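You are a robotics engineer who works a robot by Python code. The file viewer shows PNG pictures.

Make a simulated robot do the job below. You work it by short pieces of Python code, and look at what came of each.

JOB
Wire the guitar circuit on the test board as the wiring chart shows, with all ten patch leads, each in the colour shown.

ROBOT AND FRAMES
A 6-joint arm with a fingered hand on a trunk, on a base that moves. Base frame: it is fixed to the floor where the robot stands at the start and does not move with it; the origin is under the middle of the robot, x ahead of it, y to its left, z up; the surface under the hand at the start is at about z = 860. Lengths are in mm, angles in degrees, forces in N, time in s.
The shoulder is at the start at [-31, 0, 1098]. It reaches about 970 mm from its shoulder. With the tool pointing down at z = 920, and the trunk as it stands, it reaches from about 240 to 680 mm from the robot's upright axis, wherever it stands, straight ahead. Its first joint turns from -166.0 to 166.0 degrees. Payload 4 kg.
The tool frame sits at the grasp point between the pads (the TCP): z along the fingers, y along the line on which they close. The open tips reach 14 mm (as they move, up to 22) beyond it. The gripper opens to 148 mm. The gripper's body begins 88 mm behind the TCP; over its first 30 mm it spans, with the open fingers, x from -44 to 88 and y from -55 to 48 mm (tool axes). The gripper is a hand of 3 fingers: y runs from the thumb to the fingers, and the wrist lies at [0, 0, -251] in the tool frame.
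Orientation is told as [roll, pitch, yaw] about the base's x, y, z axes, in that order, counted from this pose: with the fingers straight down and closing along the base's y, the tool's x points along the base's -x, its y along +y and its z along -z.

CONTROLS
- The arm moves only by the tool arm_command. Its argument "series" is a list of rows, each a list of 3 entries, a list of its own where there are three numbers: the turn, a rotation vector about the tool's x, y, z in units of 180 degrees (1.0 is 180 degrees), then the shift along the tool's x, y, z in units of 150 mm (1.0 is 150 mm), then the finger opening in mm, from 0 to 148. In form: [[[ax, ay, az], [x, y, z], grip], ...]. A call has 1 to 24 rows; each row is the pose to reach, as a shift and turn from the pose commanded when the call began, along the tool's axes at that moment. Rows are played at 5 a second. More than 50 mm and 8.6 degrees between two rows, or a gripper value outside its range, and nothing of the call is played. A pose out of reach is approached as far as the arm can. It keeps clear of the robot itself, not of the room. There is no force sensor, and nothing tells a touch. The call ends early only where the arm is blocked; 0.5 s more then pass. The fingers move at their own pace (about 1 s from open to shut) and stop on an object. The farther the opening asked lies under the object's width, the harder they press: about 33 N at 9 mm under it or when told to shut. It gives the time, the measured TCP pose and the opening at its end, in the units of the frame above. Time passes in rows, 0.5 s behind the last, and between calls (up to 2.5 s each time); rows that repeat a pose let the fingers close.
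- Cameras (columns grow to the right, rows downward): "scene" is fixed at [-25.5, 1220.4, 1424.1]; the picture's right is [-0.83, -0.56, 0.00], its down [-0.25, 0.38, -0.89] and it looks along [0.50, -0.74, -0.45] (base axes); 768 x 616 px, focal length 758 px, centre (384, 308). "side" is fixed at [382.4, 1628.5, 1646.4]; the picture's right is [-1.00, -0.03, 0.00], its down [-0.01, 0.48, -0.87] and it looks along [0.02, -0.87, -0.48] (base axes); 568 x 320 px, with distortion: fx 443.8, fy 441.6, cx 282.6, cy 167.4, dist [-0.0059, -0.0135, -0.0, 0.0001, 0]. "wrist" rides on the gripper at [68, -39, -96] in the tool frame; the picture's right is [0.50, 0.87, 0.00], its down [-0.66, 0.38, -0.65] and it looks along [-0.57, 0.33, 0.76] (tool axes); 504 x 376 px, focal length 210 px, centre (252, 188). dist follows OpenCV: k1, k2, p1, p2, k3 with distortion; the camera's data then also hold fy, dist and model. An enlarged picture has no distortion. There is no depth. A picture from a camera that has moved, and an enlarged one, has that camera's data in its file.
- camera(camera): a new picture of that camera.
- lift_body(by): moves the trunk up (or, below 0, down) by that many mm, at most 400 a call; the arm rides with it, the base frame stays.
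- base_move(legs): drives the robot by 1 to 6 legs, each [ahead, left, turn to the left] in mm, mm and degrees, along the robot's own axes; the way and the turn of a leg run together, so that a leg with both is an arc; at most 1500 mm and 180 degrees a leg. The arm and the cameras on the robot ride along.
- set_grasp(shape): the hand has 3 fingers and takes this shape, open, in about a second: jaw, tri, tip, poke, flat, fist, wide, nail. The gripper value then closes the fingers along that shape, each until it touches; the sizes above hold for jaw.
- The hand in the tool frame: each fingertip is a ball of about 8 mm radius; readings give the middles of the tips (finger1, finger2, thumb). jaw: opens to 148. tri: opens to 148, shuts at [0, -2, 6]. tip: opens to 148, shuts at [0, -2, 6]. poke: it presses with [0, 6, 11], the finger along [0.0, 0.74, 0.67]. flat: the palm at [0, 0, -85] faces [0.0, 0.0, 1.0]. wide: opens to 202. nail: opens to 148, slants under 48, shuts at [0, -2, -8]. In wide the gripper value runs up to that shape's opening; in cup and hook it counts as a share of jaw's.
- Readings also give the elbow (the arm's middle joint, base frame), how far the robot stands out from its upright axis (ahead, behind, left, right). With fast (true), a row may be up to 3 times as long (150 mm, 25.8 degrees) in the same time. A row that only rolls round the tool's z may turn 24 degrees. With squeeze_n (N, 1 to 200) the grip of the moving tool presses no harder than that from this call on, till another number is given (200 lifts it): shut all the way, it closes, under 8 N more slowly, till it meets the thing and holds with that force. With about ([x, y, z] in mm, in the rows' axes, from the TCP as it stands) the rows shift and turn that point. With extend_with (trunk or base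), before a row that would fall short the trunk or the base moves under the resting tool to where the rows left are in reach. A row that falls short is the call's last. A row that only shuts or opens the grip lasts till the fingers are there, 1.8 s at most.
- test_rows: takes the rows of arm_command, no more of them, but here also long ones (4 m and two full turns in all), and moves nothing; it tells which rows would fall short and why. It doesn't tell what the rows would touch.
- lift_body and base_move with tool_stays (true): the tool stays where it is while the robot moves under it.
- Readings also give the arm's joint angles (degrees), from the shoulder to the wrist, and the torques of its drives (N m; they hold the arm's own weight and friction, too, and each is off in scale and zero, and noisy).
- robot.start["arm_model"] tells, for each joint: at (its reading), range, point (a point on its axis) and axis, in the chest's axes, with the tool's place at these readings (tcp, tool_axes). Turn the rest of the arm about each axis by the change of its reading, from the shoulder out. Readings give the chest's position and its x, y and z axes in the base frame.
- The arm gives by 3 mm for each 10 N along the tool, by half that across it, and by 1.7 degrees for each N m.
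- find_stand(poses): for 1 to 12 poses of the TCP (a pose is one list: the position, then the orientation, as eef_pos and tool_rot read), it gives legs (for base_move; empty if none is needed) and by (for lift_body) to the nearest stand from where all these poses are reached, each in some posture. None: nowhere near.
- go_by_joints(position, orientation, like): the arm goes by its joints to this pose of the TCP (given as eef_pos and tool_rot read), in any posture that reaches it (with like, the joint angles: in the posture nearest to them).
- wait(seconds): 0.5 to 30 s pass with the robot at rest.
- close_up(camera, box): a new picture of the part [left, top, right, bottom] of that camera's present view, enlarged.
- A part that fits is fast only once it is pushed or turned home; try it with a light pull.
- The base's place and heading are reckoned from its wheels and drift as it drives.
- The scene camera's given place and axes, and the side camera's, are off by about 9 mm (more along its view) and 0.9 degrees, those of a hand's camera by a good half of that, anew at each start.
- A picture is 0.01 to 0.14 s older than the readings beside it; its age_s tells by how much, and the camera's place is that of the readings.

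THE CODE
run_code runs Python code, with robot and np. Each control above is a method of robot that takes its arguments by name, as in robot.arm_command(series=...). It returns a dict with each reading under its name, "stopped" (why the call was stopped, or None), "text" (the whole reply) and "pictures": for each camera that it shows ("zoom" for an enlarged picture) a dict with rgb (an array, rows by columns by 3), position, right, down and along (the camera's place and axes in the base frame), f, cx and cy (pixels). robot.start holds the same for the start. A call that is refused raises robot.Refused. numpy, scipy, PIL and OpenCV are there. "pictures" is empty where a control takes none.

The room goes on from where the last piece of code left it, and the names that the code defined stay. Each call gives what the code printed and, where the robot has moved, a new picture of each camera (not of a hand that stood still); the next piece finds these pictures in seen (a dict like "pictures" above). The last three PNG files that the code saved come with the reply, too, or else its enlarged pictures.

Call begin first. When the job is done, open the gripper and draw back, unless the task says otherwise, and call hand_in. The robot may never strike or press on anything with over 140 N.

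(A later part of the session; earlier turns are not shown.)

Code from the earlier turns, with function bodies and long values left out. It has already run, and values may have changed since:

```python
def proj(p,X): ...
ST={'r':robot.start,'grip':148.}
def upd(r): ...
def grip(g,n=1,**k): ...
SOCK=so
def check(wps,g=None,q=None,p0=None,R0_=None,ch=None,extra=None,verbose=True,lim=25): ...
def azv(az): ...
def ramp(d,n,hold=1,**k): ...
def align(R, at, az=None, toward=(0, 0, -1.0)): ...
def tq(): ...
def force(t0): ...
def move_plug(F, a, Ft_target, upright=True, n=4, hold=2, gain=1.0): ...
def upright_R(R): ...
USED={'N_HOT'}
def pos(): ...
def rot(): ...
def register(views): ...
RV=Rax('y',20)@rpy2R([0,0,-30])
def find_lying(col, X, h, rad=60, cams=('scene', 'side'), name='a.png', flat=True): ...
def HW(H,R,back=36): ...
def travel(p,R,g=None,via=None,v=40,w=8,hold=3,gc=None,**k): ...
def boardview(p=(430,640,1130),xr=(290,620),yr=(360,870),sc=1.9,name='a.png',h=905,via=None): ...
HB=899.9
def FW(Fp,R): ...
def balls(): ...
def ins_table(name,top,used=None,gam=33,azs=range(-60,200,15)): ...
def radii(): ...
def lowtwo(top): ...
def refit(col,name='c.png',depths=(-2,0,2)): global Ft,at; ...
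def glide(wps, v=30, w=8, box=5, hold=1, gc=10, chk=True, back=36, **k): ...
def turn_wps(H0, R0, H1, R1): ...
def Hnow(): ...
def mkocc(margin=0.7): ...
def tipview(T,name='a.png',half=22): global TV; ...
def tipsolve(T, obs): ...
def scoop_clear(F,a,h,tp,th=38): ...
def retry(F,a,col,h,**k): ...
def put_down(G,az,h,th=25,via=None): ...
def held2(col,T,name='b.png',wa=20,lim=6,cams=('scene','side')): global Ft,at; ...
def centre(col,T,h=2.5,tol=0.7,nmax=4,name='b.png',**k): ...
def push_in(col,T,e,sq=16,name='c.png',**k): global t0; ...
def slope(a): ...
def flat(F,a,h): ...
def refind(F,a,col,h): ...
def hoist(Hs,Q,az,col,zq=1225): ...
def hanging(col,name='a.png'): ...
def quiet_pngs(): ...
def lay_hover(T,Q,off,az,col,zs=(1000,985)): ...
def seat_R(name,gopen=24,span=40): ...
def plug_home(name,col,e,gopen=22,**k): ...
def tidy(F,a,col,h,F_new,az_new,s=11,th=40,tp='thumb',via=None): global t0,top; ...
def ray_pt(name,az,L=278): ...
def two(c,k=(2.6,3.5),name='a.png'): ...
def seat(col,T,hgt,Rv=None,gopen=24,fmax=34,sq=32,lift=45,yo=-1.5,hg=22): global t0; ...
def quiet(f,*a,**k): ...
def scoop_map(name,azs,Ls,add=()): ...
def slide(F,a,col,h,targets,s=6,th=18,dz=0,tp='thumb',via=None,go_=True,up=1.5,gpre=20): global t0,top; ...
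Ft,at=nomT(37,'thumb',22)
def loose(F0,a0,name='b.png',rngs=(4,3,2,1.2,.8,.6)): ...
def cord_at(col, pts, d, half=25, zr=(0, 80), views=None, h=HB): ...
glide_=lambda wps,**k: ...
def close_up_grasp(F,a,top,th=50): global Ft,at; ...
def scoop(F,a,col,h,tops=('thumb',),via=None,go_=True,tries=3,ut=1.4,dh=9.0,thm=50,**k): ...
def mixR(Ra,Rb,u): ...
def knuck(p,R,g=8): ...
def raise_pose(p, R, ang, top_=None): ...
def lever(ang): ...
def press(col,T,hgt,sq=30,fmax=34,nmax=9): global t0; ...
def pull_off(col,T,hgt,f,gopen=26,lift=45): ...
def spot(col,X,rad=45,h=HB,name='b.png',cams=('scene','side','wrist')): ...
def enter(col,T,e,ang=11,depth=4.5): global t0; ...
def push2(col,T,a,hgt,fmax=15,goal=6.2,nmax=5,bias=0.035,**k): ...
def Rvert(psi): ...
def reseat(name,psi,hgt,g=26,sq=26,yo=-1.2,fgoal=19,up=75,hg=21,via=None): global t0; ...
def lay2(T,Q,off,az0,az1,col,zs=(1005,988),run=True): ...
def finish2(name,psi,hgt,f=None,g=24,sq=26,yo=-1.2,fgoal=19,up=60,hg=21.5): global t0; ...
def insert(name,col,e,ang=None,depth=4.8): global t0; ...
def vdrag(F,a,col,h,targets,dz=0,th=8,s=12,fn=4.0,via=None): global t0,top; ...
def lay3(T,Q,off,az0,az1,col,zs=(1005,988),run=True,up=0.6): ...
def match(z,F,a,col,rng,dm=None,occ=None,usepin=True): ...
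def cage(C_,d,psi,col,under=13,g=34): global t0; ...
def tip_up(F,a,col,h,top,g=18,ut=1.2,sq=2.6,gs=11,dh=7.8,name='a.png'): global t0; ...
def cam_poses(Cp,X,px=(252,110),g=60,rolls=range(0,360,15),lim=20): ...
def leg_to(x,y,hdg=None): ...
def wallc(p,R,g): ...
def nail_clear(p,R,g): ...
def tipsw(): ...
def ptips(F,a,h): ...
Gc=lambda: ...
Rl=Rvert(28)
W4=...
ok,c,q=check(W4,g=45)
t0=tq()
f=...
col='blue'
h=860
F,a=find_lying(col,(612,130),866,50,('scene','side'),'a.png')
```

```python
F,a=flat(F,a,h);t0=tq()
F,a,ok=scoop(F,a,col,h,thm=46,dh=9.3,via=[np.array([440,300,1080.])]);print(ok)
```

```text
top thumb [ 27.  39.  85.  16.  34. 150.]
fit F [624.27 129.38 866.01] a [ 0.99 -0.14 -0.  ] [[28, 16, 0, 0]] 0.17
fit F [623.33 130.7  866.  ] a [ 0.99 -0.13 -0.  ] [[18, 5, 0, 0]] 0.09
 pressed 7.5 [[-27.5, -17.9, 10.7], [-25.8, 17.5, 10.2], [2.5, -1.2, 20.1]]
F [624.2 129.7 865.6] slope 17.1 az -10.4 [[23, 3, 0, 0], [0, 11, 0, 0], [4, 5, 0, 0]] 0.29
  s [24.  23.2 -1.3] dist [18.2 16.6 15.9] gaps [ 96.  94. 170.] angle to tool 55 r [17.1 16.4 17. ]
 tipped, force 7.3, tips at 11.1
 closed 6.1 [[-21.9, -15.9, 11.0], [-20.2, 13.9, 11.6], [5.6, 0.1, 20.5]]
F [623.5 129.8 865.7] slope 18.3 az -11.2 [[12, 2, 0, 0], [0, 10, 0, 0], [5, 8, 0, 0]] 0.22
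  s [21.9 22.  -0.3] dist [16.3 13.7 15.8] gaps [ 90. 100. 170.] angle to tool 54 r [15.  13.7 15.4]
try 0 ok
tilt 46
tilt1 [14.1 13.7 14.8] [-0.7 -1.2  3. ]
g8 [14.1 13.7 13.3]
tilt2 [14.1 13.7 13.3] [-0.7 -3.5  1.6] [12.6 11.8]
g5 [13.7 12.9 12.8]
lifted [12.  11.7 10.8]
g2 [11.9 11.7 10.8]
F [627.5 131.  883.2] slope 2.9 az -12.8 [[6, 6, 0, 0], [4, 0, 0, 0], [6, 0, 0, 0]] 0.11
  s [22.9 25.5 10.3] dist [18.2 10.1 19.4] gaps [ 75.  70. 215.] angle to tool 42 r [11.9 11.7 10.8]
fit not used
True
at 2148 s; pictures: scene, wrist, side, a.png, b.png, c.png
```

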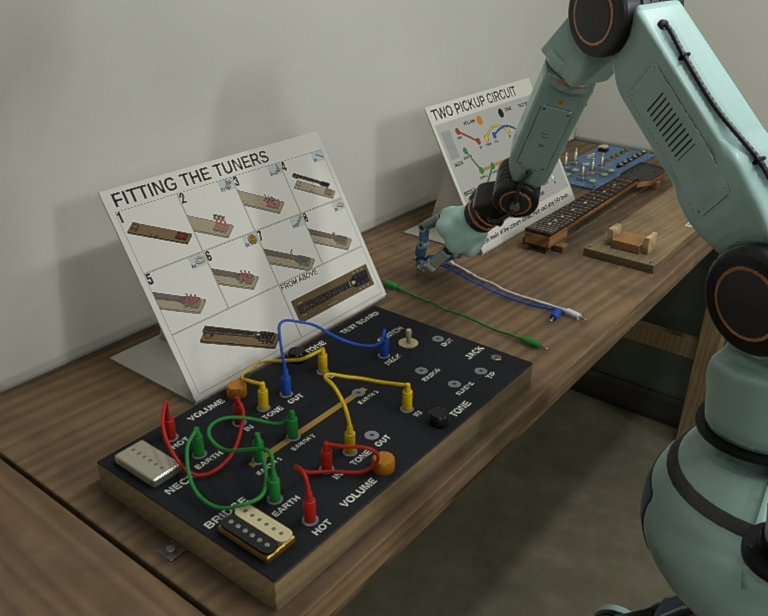

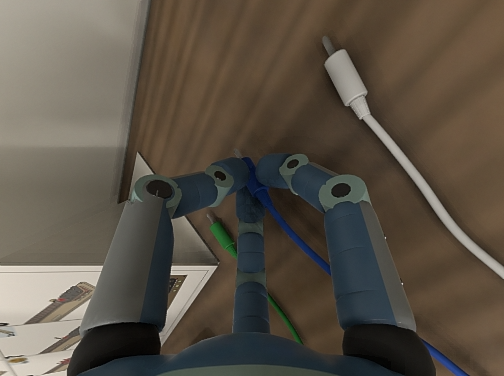

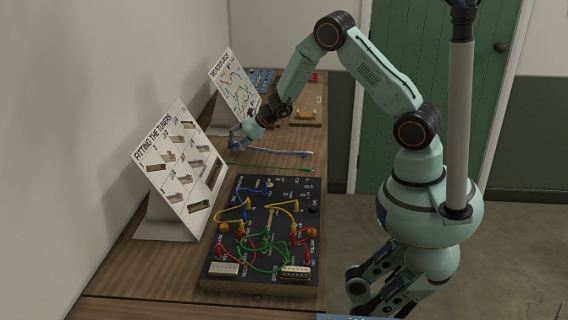

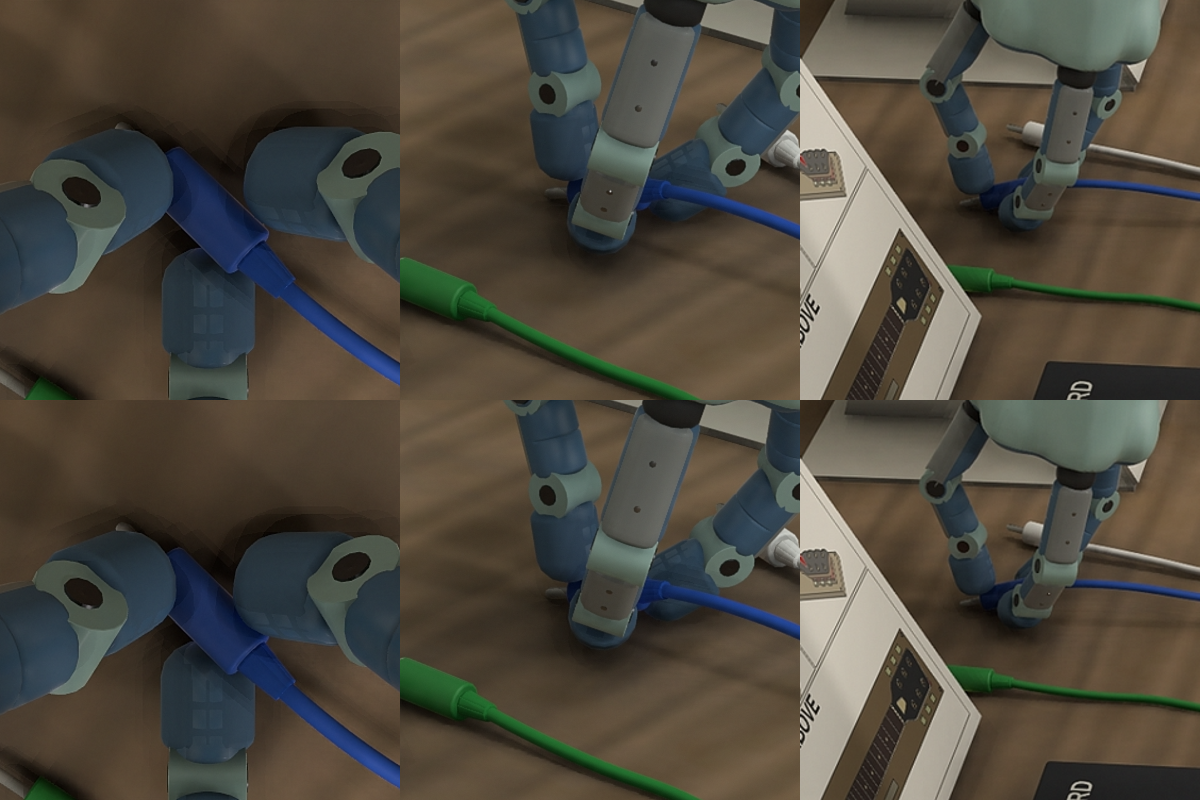

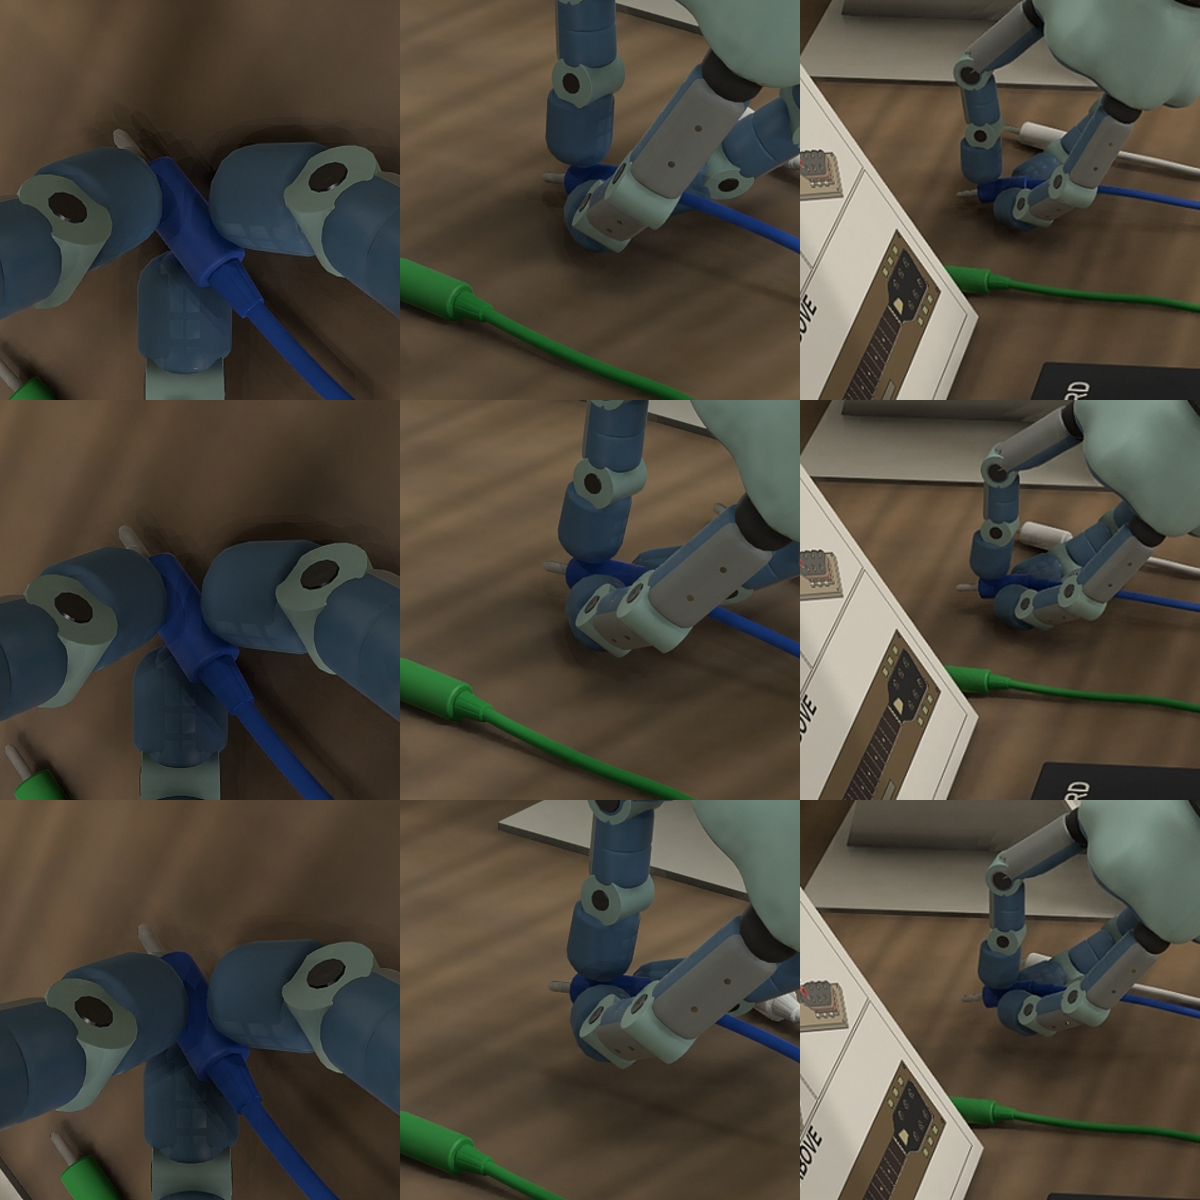

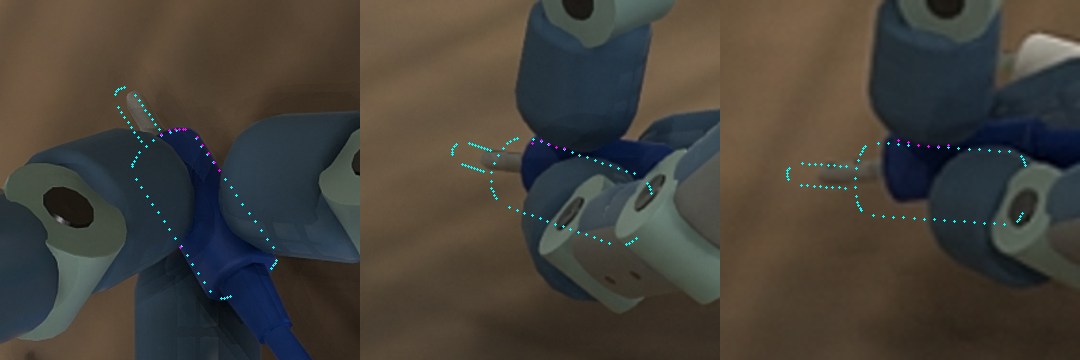

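```python
H0=Hnow();print(H0.round(0))
off=hoist([H0+[-8,0,25],(530,145,1020),(440,160,1115),(385,185,1225)],np.array([330,500,HB]),-75,col);refit(col)
```

```text
[591. 134. 891.]
[11.6 11.5 11.5]
[11.6 11.5 10.9] [-43. -10. 106. -30.  91. 122.]
F [ 327.4  505.1 1192.1] slope 87.6 az -87.3 [[9, 12, 0, 0], [1, 0, 0, 0], [2, 0, 0, 0]] 0.05
  s [20.  20.8 10.6] dist [13.8 14.6 13.4] gaps [131. 110. 119.] angle to tool 25 r [11.6 11.5 10.9]
fit not used
hanging tip [333. 451. 975.] from H [   5.  -49. -250.]
F [ 327.4  505.3 1192.1] slope 88.5 az -78.2 [[10, 12, 0, 0], [1, 0, 0, 0], [3, 0, 0, 0]] 0.11
  s [20.  21.  10.4] dist [13.8 14.4 13.3] gaps [132. 110. 118.] angle to tool 26 r [11.6 11.5 10.9]
at 2159 s; pictures: scene, wrist, side, a.png, c.png
```

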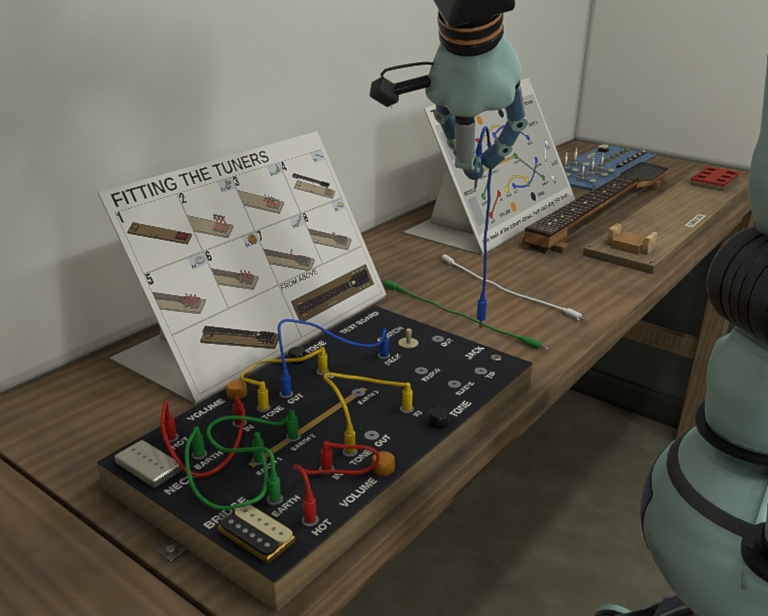

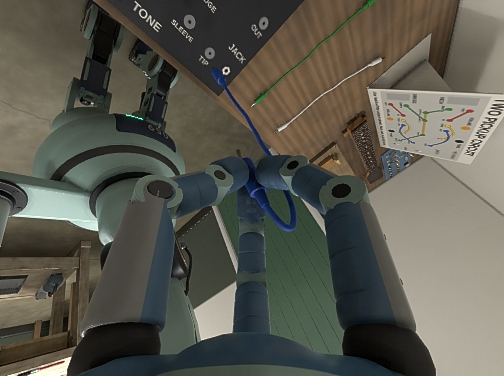

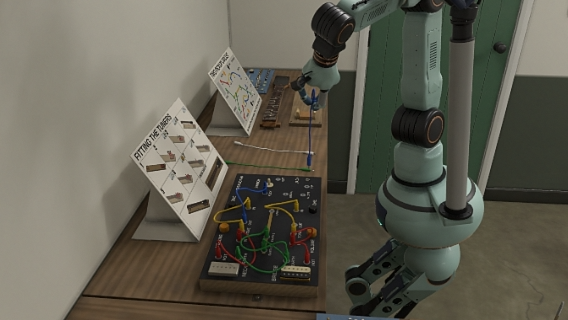

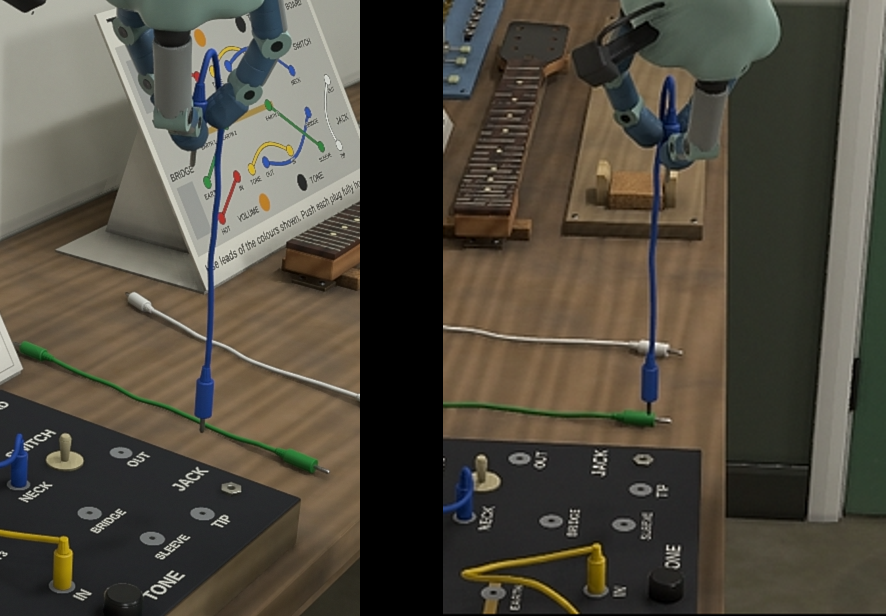

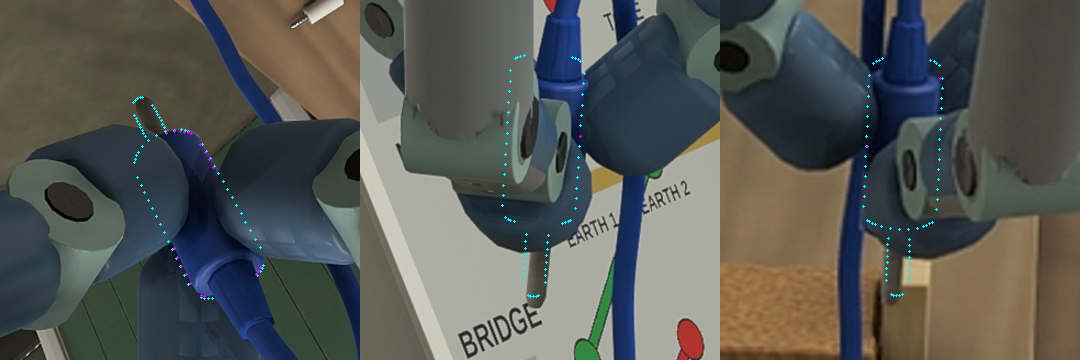

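```python
T=SOCK['BV_OUT'];Ri=align(rot(),at,-75);z0=HB-off[2];Sx=np.r_[np.array([329,455])-off[:2],0]
wps=[HW(Sx+d_,Ri) for d_ in([0,0,z0+22],[0,0,z0+3],[12,0,z0-5],[36,0,z0-24],[56,2,z0-50],[62,12,z0-68])]
glide(wps,v=12,box=5,hold=2);print(radii(),Hnow().round(0));two(np.array([380,500,960.]))
```

```text
[11.6 11.5 10.8] [ 385.  515. 1081.]
at 2164 s; pictures: scene, wrist, side, a.png
```

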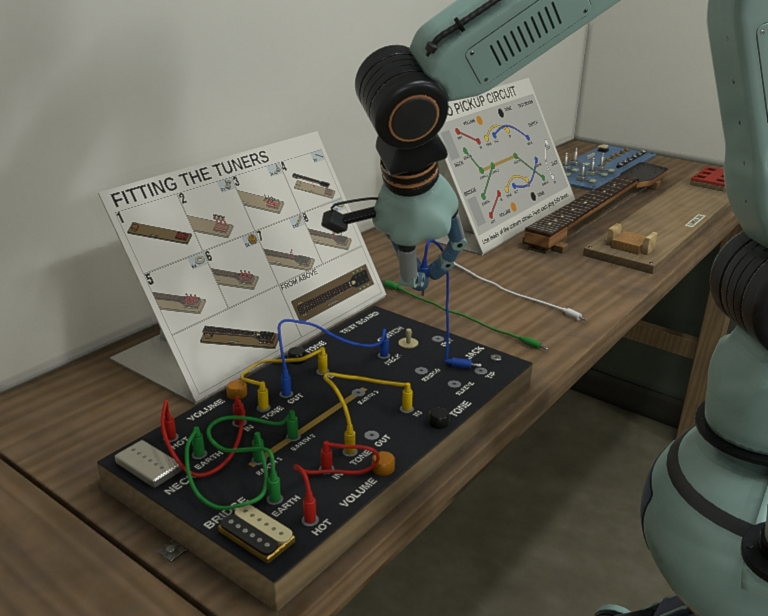

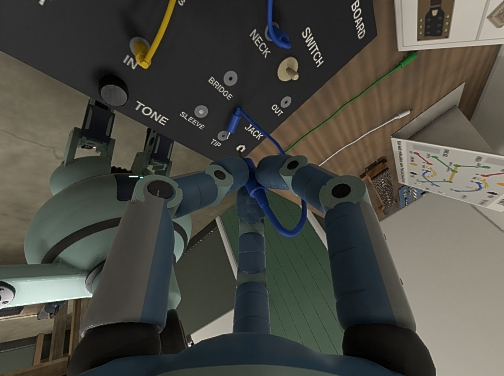

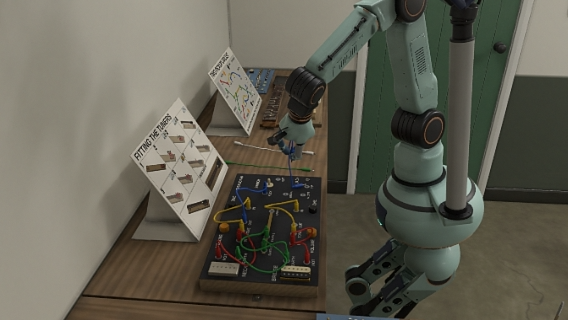

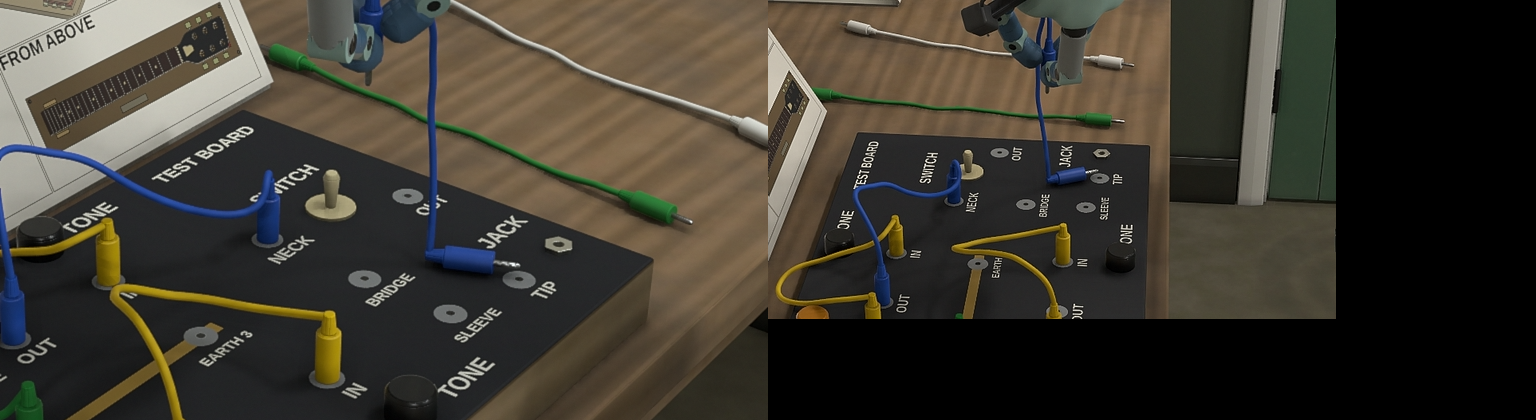

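```python
def PH(H,az,m=0):
    R=align(rot(),at,az);return HW(np.array(H,float),mixR(R,upright_R(R),m))
wps=[PH([385,560,1052],-65,.2),PH([383,600,1030],-25,.5),PH([379,625,1018],25,.5),PH([376,634,1012],60,.2)]
ok,c,q=check(wps+[FW(T+[0,0,25.7],align(rot(),at,60))],g=10);assert ok
glide(wps,v=14,w=7,box=3,hold=2);print(radii(),Hnow().round(0));two(np.array([400,560,950.]))
```

```text
0 q [-38.   6. 115. -29.  61. 120.]  {}
1 q [-38.   3. 121. -24.  45.  79.]  {}
2 q [-35.   2. 125. -13.  34.  19.]  {}
3 q [-27.   1. 129.  16.  26. -46.]  {}
4 q [-25.   6. 135.  49.  14. -81.]  {'board': 25}
[11.6 11.5 10.8] [ 375.  634. 1012.]
at 2170 s; pictures: scene, wrist, side, a.png
```

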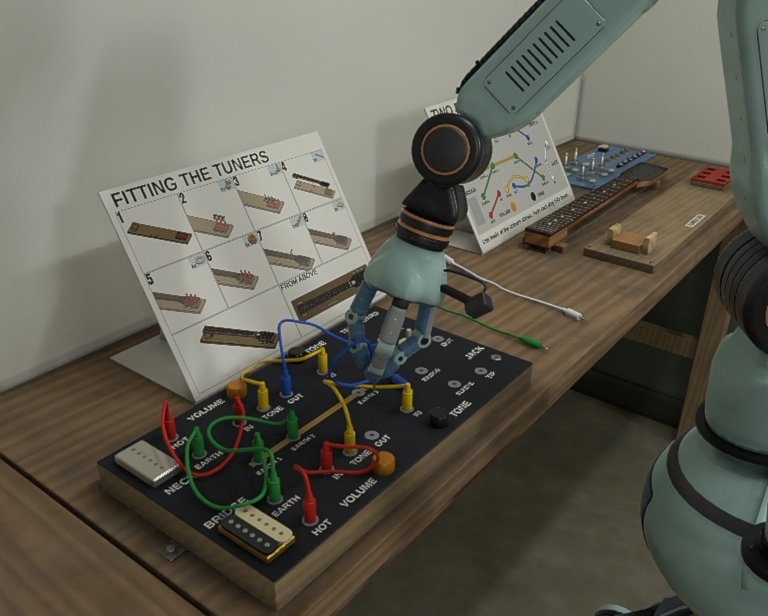

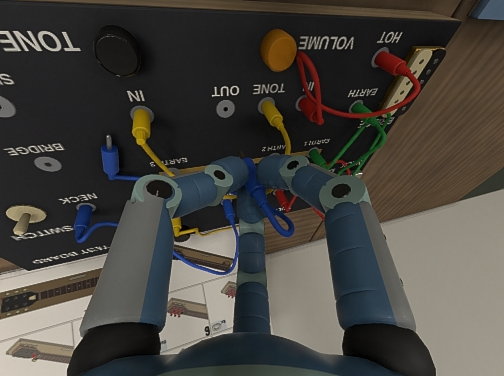

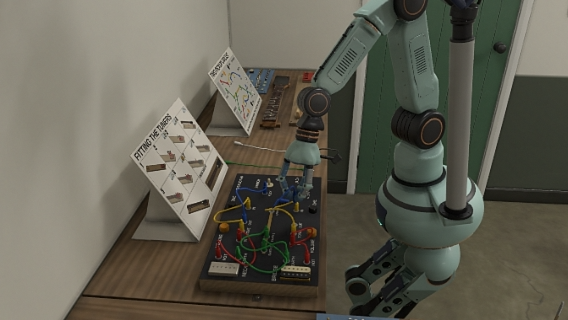

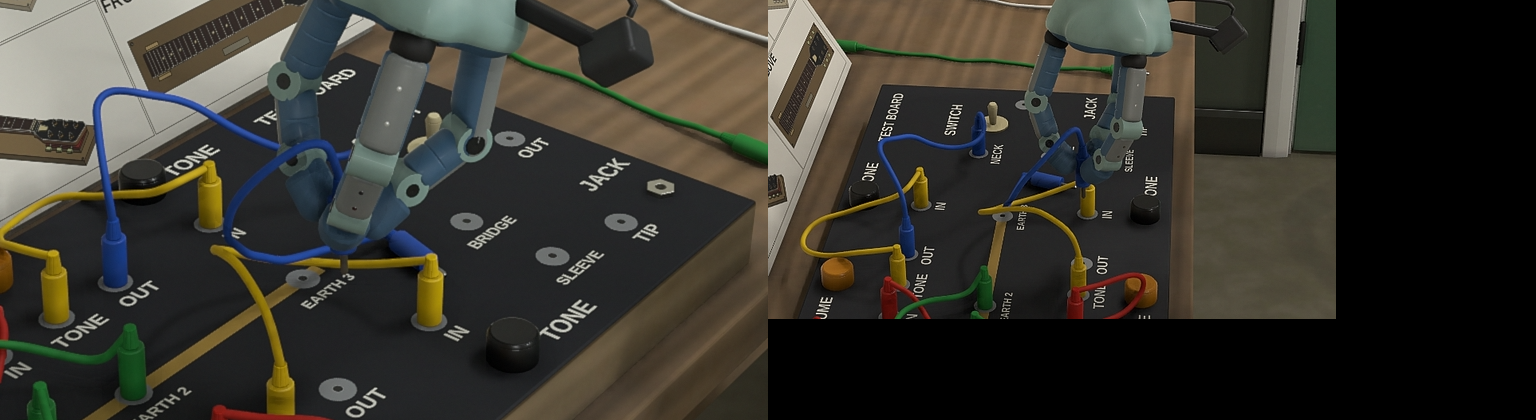

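```python
Ri=align(rot(),at,60)
glide([FW(T+[0,0,45],Ri),FW(T+[0,0,25.7],Ri)],v=12,w=5,box=2,hold=2);print(radii())
F,a,e,ok=centre(col,T,cams=('scene','side','wrist'));print(ok);two(np.array([400,570,930.]))
```

```text
[11.6 11.5 10.8]
tip-hole [-0.6 -1.2 10.7] a [ 0.01 -0.04 -1.  ] [12 20 11] 0.13 sd [0.28 0.25 0.11] shift [ 1.5  0.4 -0.2] 
tip-hole [-0.8  0.5  2.9] a [ 0. -0. -1.] [14 13 12] 0.21 sd [0.14 0.16 0.11] shift [-1.8 -1.2 -0.5] 
tip-hole [-0.5  2.   3.3] a [-0.    0.1  -0.99] [14 12 18] 0.34 sd [0.15 0.26 0.11] shift [0.8 2.2 0.1] POOR
False
at 2174 s; pictures: scene, wrist, side, b.png, a.png
```

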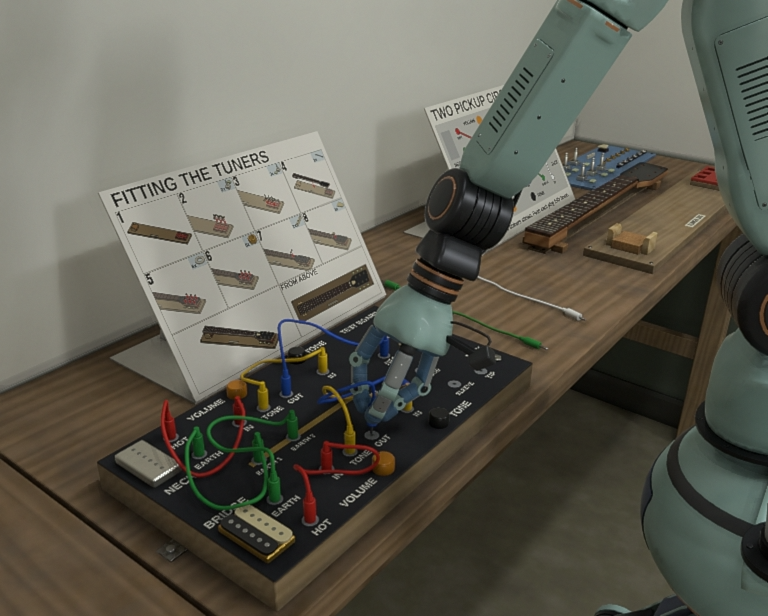

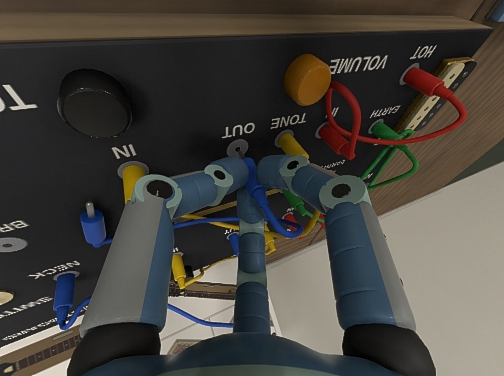

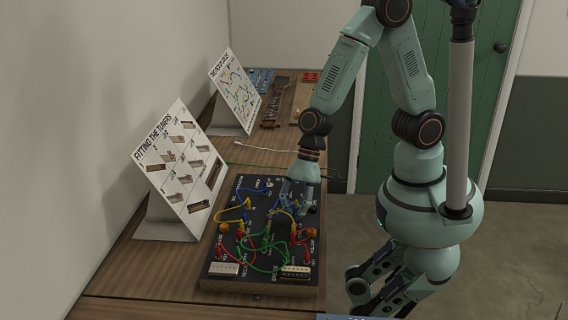

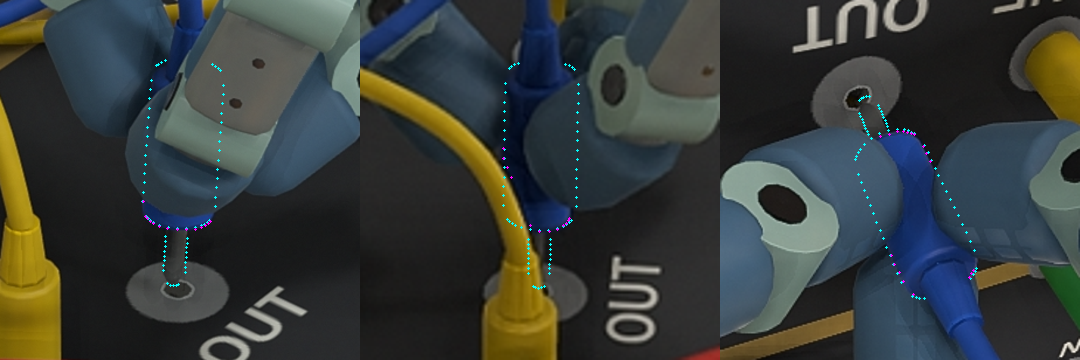

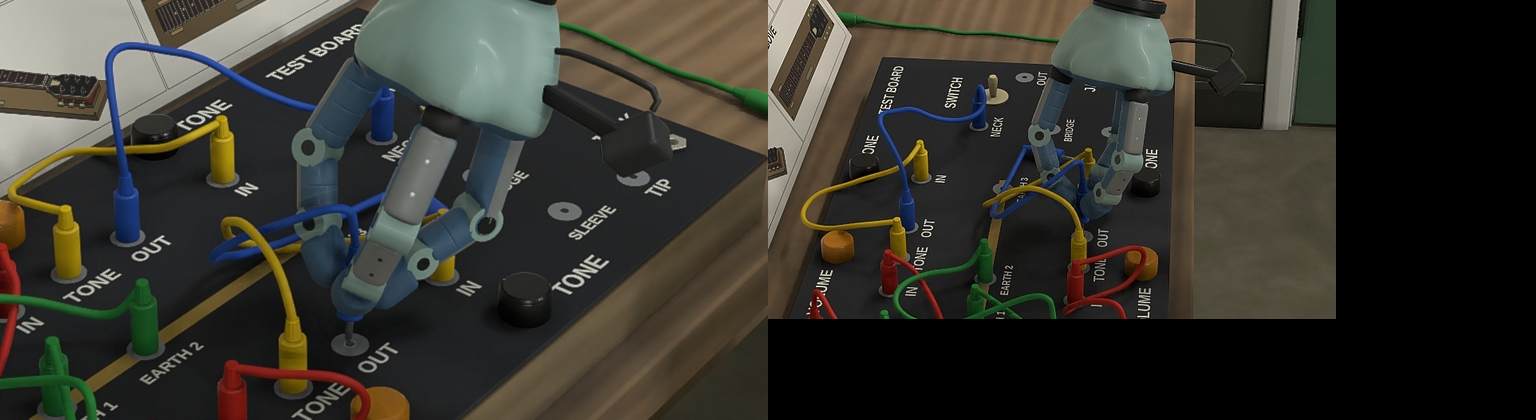

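```python
tipview(T,half=16);print((rot()@at).round(3),np.degrees(np.arccos(at[2])))
for (z,b0,k) in TV: print(((proj(z,T)-b0)*k).round(0),[((proj(z,T+e_)-proj(z,T))*k).round(1) for e_ in np.eye(3)])
```

```text
[ 0. -0. -1.] 27.26220996935714
[197. 165.] [array([ 0.4, 11.4]), array([14.1, -3.8]), array([5.6, 9.5])]
[242. 342.] [array([-12.4,  -5.2]), array([-8.6,  7.5]), array([  0.1, -12.3])]
[241. 344.] [array([-15.3,  -0.2]), array([-0. ,  9.2]), array([  0.2, -12.4])]
at 2174 s; pictures: a.png
```

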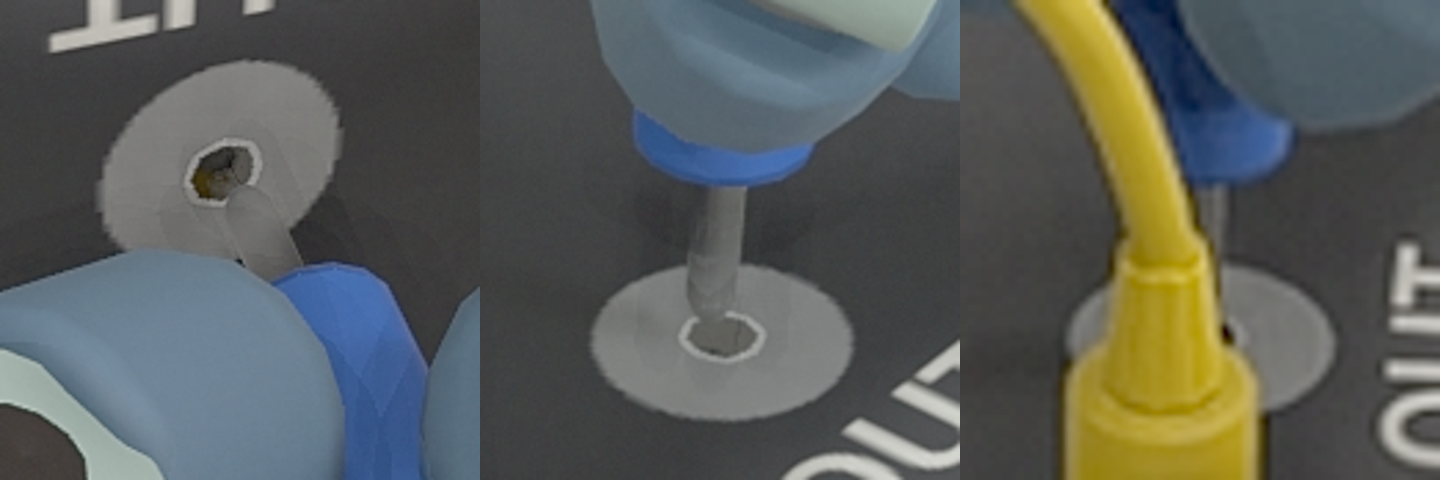

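```python
e=tipsolve(T,[(30,39),(-11,-41),(-5,None)])
a=np.array([0.015,0.08,-1.]);a/=np.linalg.norm(a);F=T+e-13.7*a;Ft=rot().T@(F-pos());at=rot().T@a
move_plug(F,a,T+[0,0,13.7+3],n=2,hold=2);tipview(T,half=16);print(np.degrees(np.arccos(at[2])))
```

```text
tip-hole [0.43 0.69 1.67] [ 0.2 -1.9 -0.  -1.4 -0.9]
22.71299885755489
at 2175 s; pictures: scene, wrist, side, a.png
```

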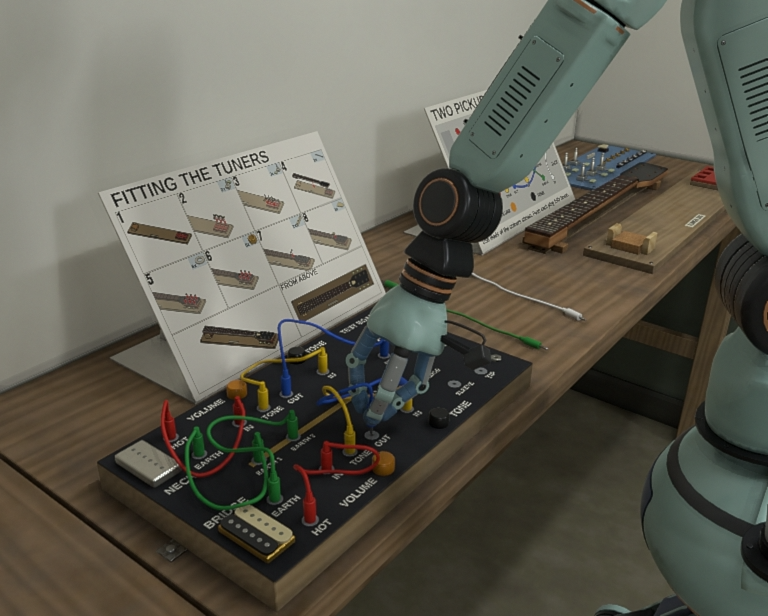

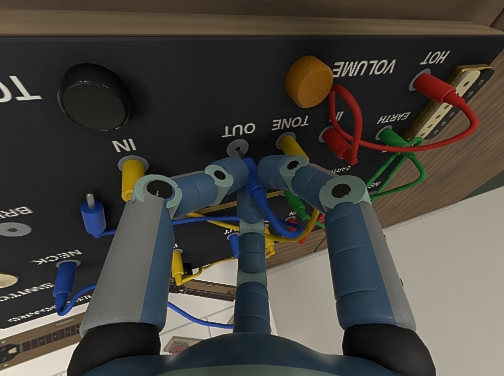

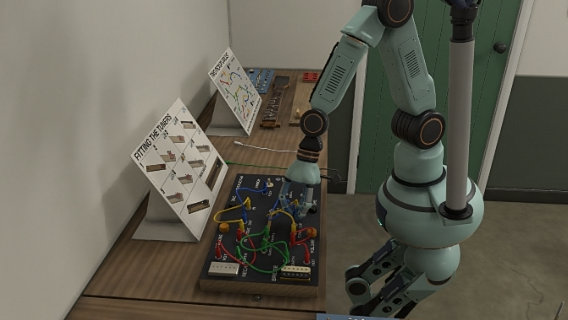

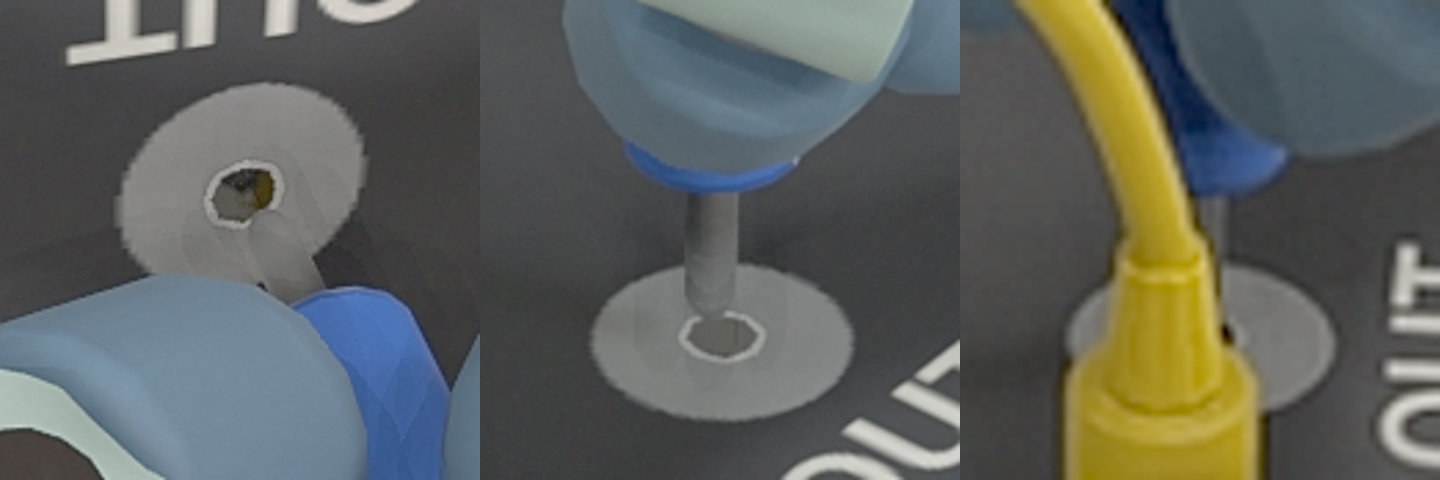

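```python
e=tipsolve(T,[(28,43),(-12,-45),(-5,None)])
Ft=rot().T@(T+e+[0,0,13.7]-pos());at=rot().T@[0,0,-1.]
ramp([-e[0]*.8,-e[1]*.8,0],1,hold=0)
r_=insert('BV_OUT',col,e,ang=5);print(r_)
```

```text
tip-hole [0.46 0.72 2.  ] [ 0.5 -1.9  0.3 -1.3 -1.3]
tip-hole [-0.   1.6 -2.4] a [ 0.    0.07 -1.  ] [13  6 21] 0.12 [11.6 11.5 10.8]
[-0.1  1.9  2.6]
  standing: front height 11.21 a [-0.01  0.01 -1.  ] [[0, 13, 0, 0], [0, 8, 0, 0]] 0.13
  standing: front height 10.79 a [-0.01  0.01 -1.  ] [[1, 12, 0, 0], [0, 6, 0, 0]] 0.11
[-0.1  1.6  1.3] [11.6 11.5 10.8]
  standing: front height 10.13 a [ 0.05  0.01 -1.  ] [[0, 9, 0, 0], [1, 8, 0, 0]] 0.24
   force [0.2 1.4 4.8] [11.  11.7  9.8]
  standing: front height 6.91 a [-0.03  0.03 -1.  ] [[0, 9, 0, 0], [0, 8, 0, 0]] 0.08
   force [-0.7  2.7  8.4] [12.5 11.8 10. ]
  standing: front height 5.86 a [-0.02  0.01 -1.  ] [[0, 0, 0, 0], [1, 7, 0, 0]] 0.11
   force [ 0.6  3.5 15. ] [12.5 11.8 10. ]
(array([-0.02,  0.01, -1.  ]), np.float64(5.861883766535698), array([ 0.57,  3.47, 15.04]))
at 2179 s; pictures: scene, wrist, side, a.png, b.png, c.png
```

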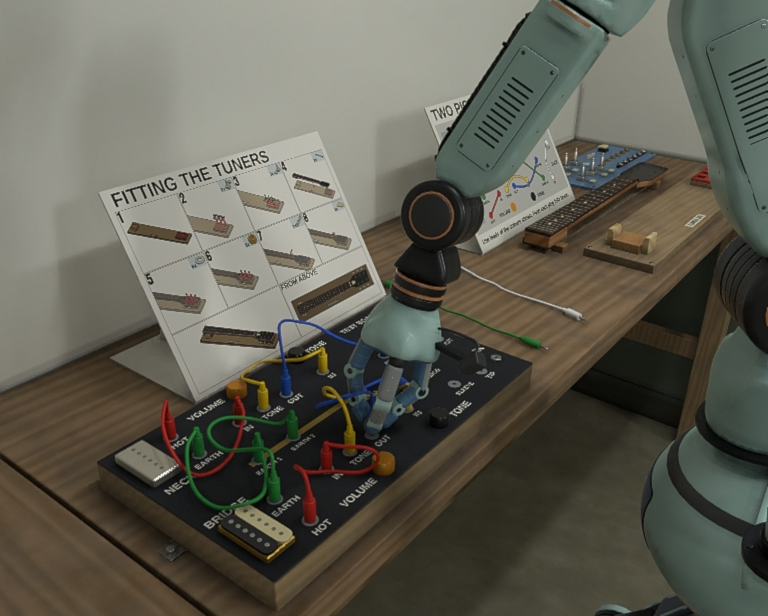

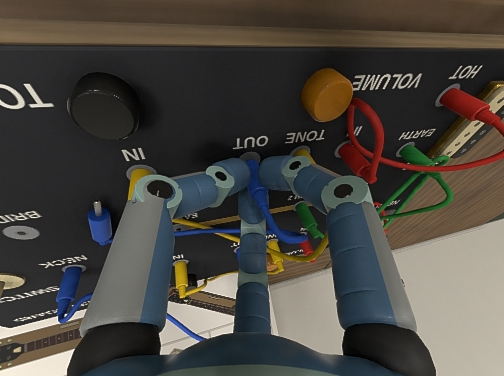

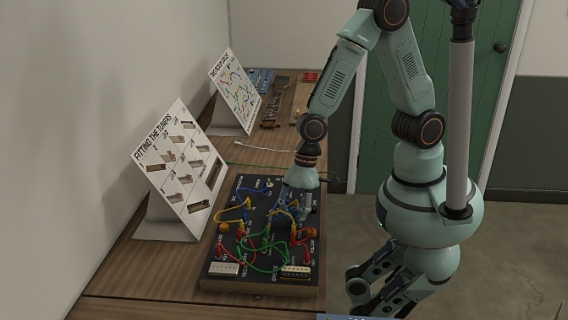

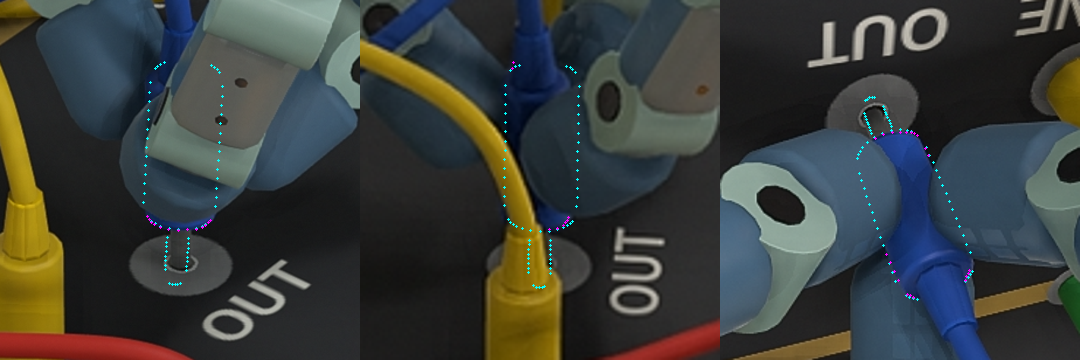

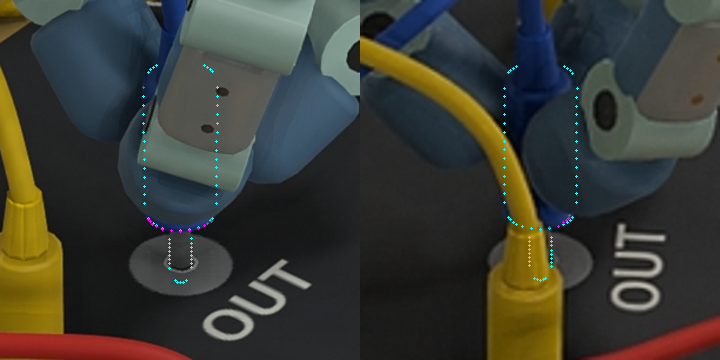

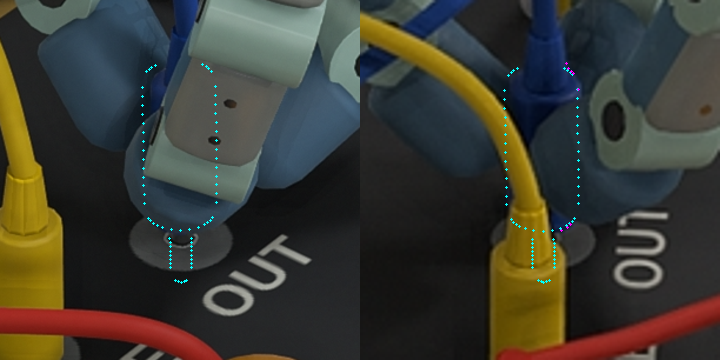

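```python
a,hgt,f=r_
r=finish2('BV_OUT',76,hgt,f,up=50)
```

```text
BV_OUT {}
 grip [ 0.8  0.9 -5.5] [12.4 11.4  6.8]
  standing: front height 4.36 a [-0.01 -0.01 -1.  ] [[8, 12, 0, 0], [2, 5, 0, 0]] 0.07
   force [-0.7 -0.3 19.9] slip -0.8 [12.4 11.4  6.8]
  standing: front height 2.26 a [-0.01 -0.01 -1.  ] [[6, 12, 0, 0], [2, 4, 0, 0]] 0.05
   force [-0.7 -0.6 18. ] slip -0.9 [12.4 11.4  6.8]
  standing: front height 0.96 a [-0.01 -0.01 -1.  ] [[6, 12, 0, 0], [2, 4, 0, 0]] 0.07
   force [ 0.3 -1.6 18.6] slip -0.5 [12.4 11.4  6.8]
  standing: front height -0.21 a [ 0. -0. -1.] [[4, 12, 0, 0], [2, 3, 0, 0]] 0.06
   force [ 0.4 -1.  21.7] slip -1.2 [12.4 11.4  6.8]
   pull 6.1   pull -0.7   pull -2.5
  standing: front height 0.14 a [ 0.03 -0.02 -1.  ] [[28, 21, 0, 0], [15, 11, 0, 0]] 0.11
at 2195 s; pictures: scene, wrist, side, b.png, a.png, c.png
```

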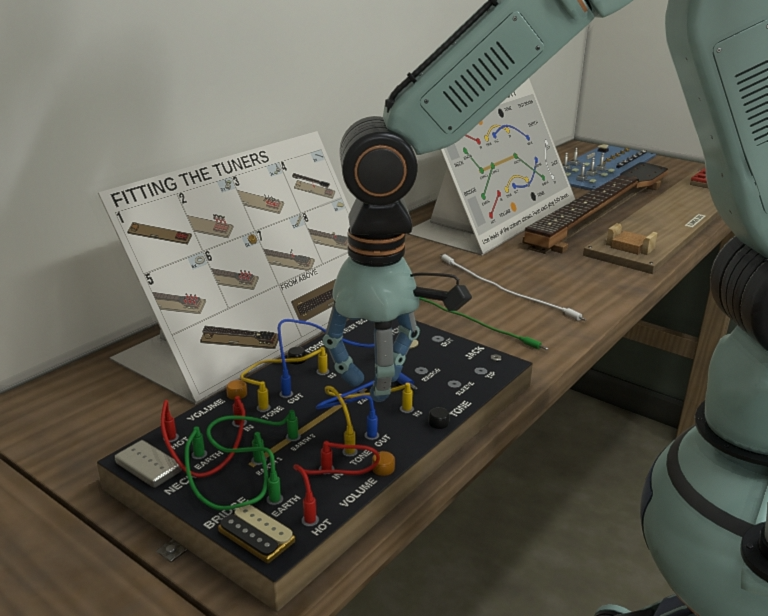

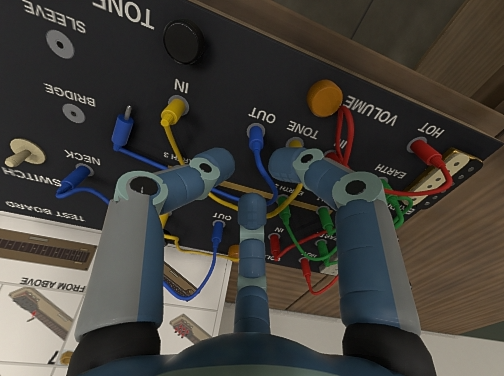

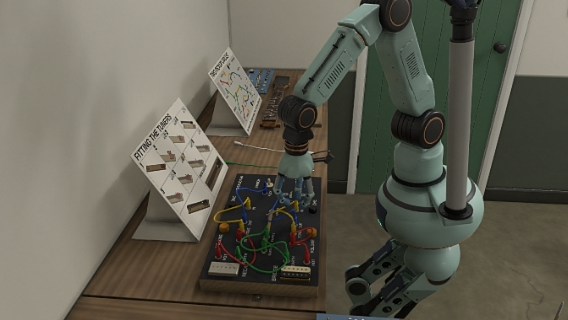

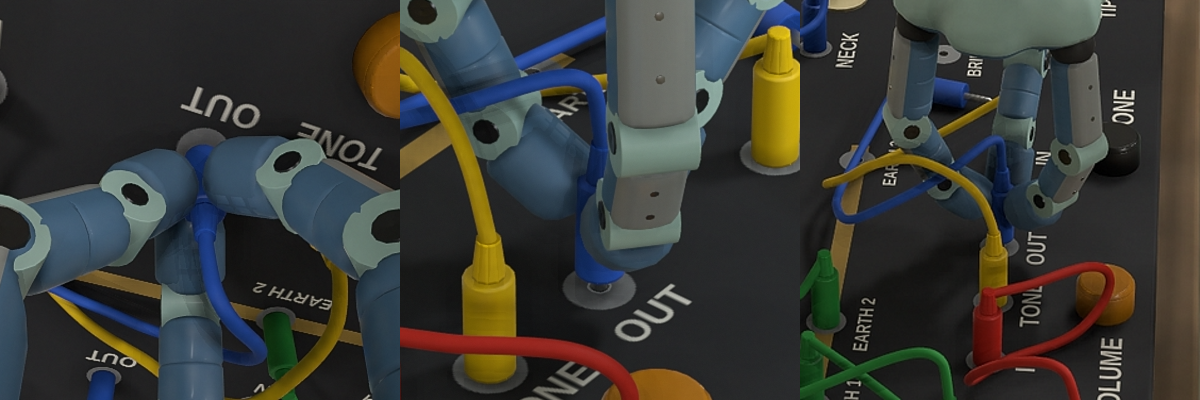

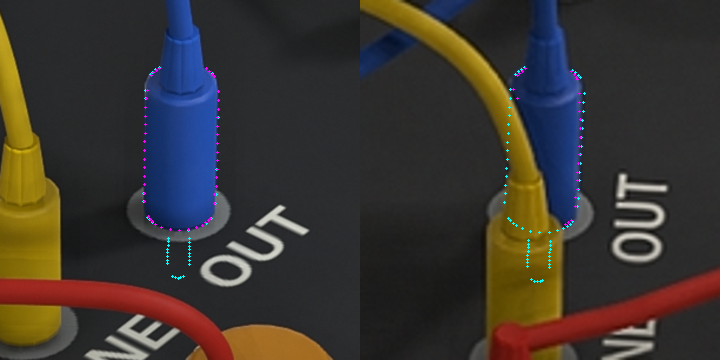

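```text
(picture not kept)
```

```python
h=HB;t0=tq();grip(40,1);ramp([0,0,60],4,hold=1);print(force(t0).round(1))
im=boardview(p=(410,560,1100),xr=(290,540),yr=(380,720),sc=2.8)
F,a=find_lying(col,(400,530),h+6,45,('wrist','scene','side'),'b.png');F,a=flat(F,a,h);print(F.round(1),scoop_clear(F,a,h,'thumb',44),scoop_clear(F,a,h,'thumb',38))
two(np.array([410,580,930.]),(3.5,5),'c.png')
```

```text
[-0.9 -0.1 -0.3]
fit F [391.72 526.55 907.95] a [-0.95  0.32  0.  ] [[28, 15, 0, 0], [22, 2, 0, 0], [28, 16, 0, 0]] 0.55
az 161
clear {'SW_NECK': 7}
clear {'SW_NECK': 12}
[391.7 526.6 905.9] 7 12
at 2199 s; pictures: scene, wrist, side, a.png, b.png, c.png
```

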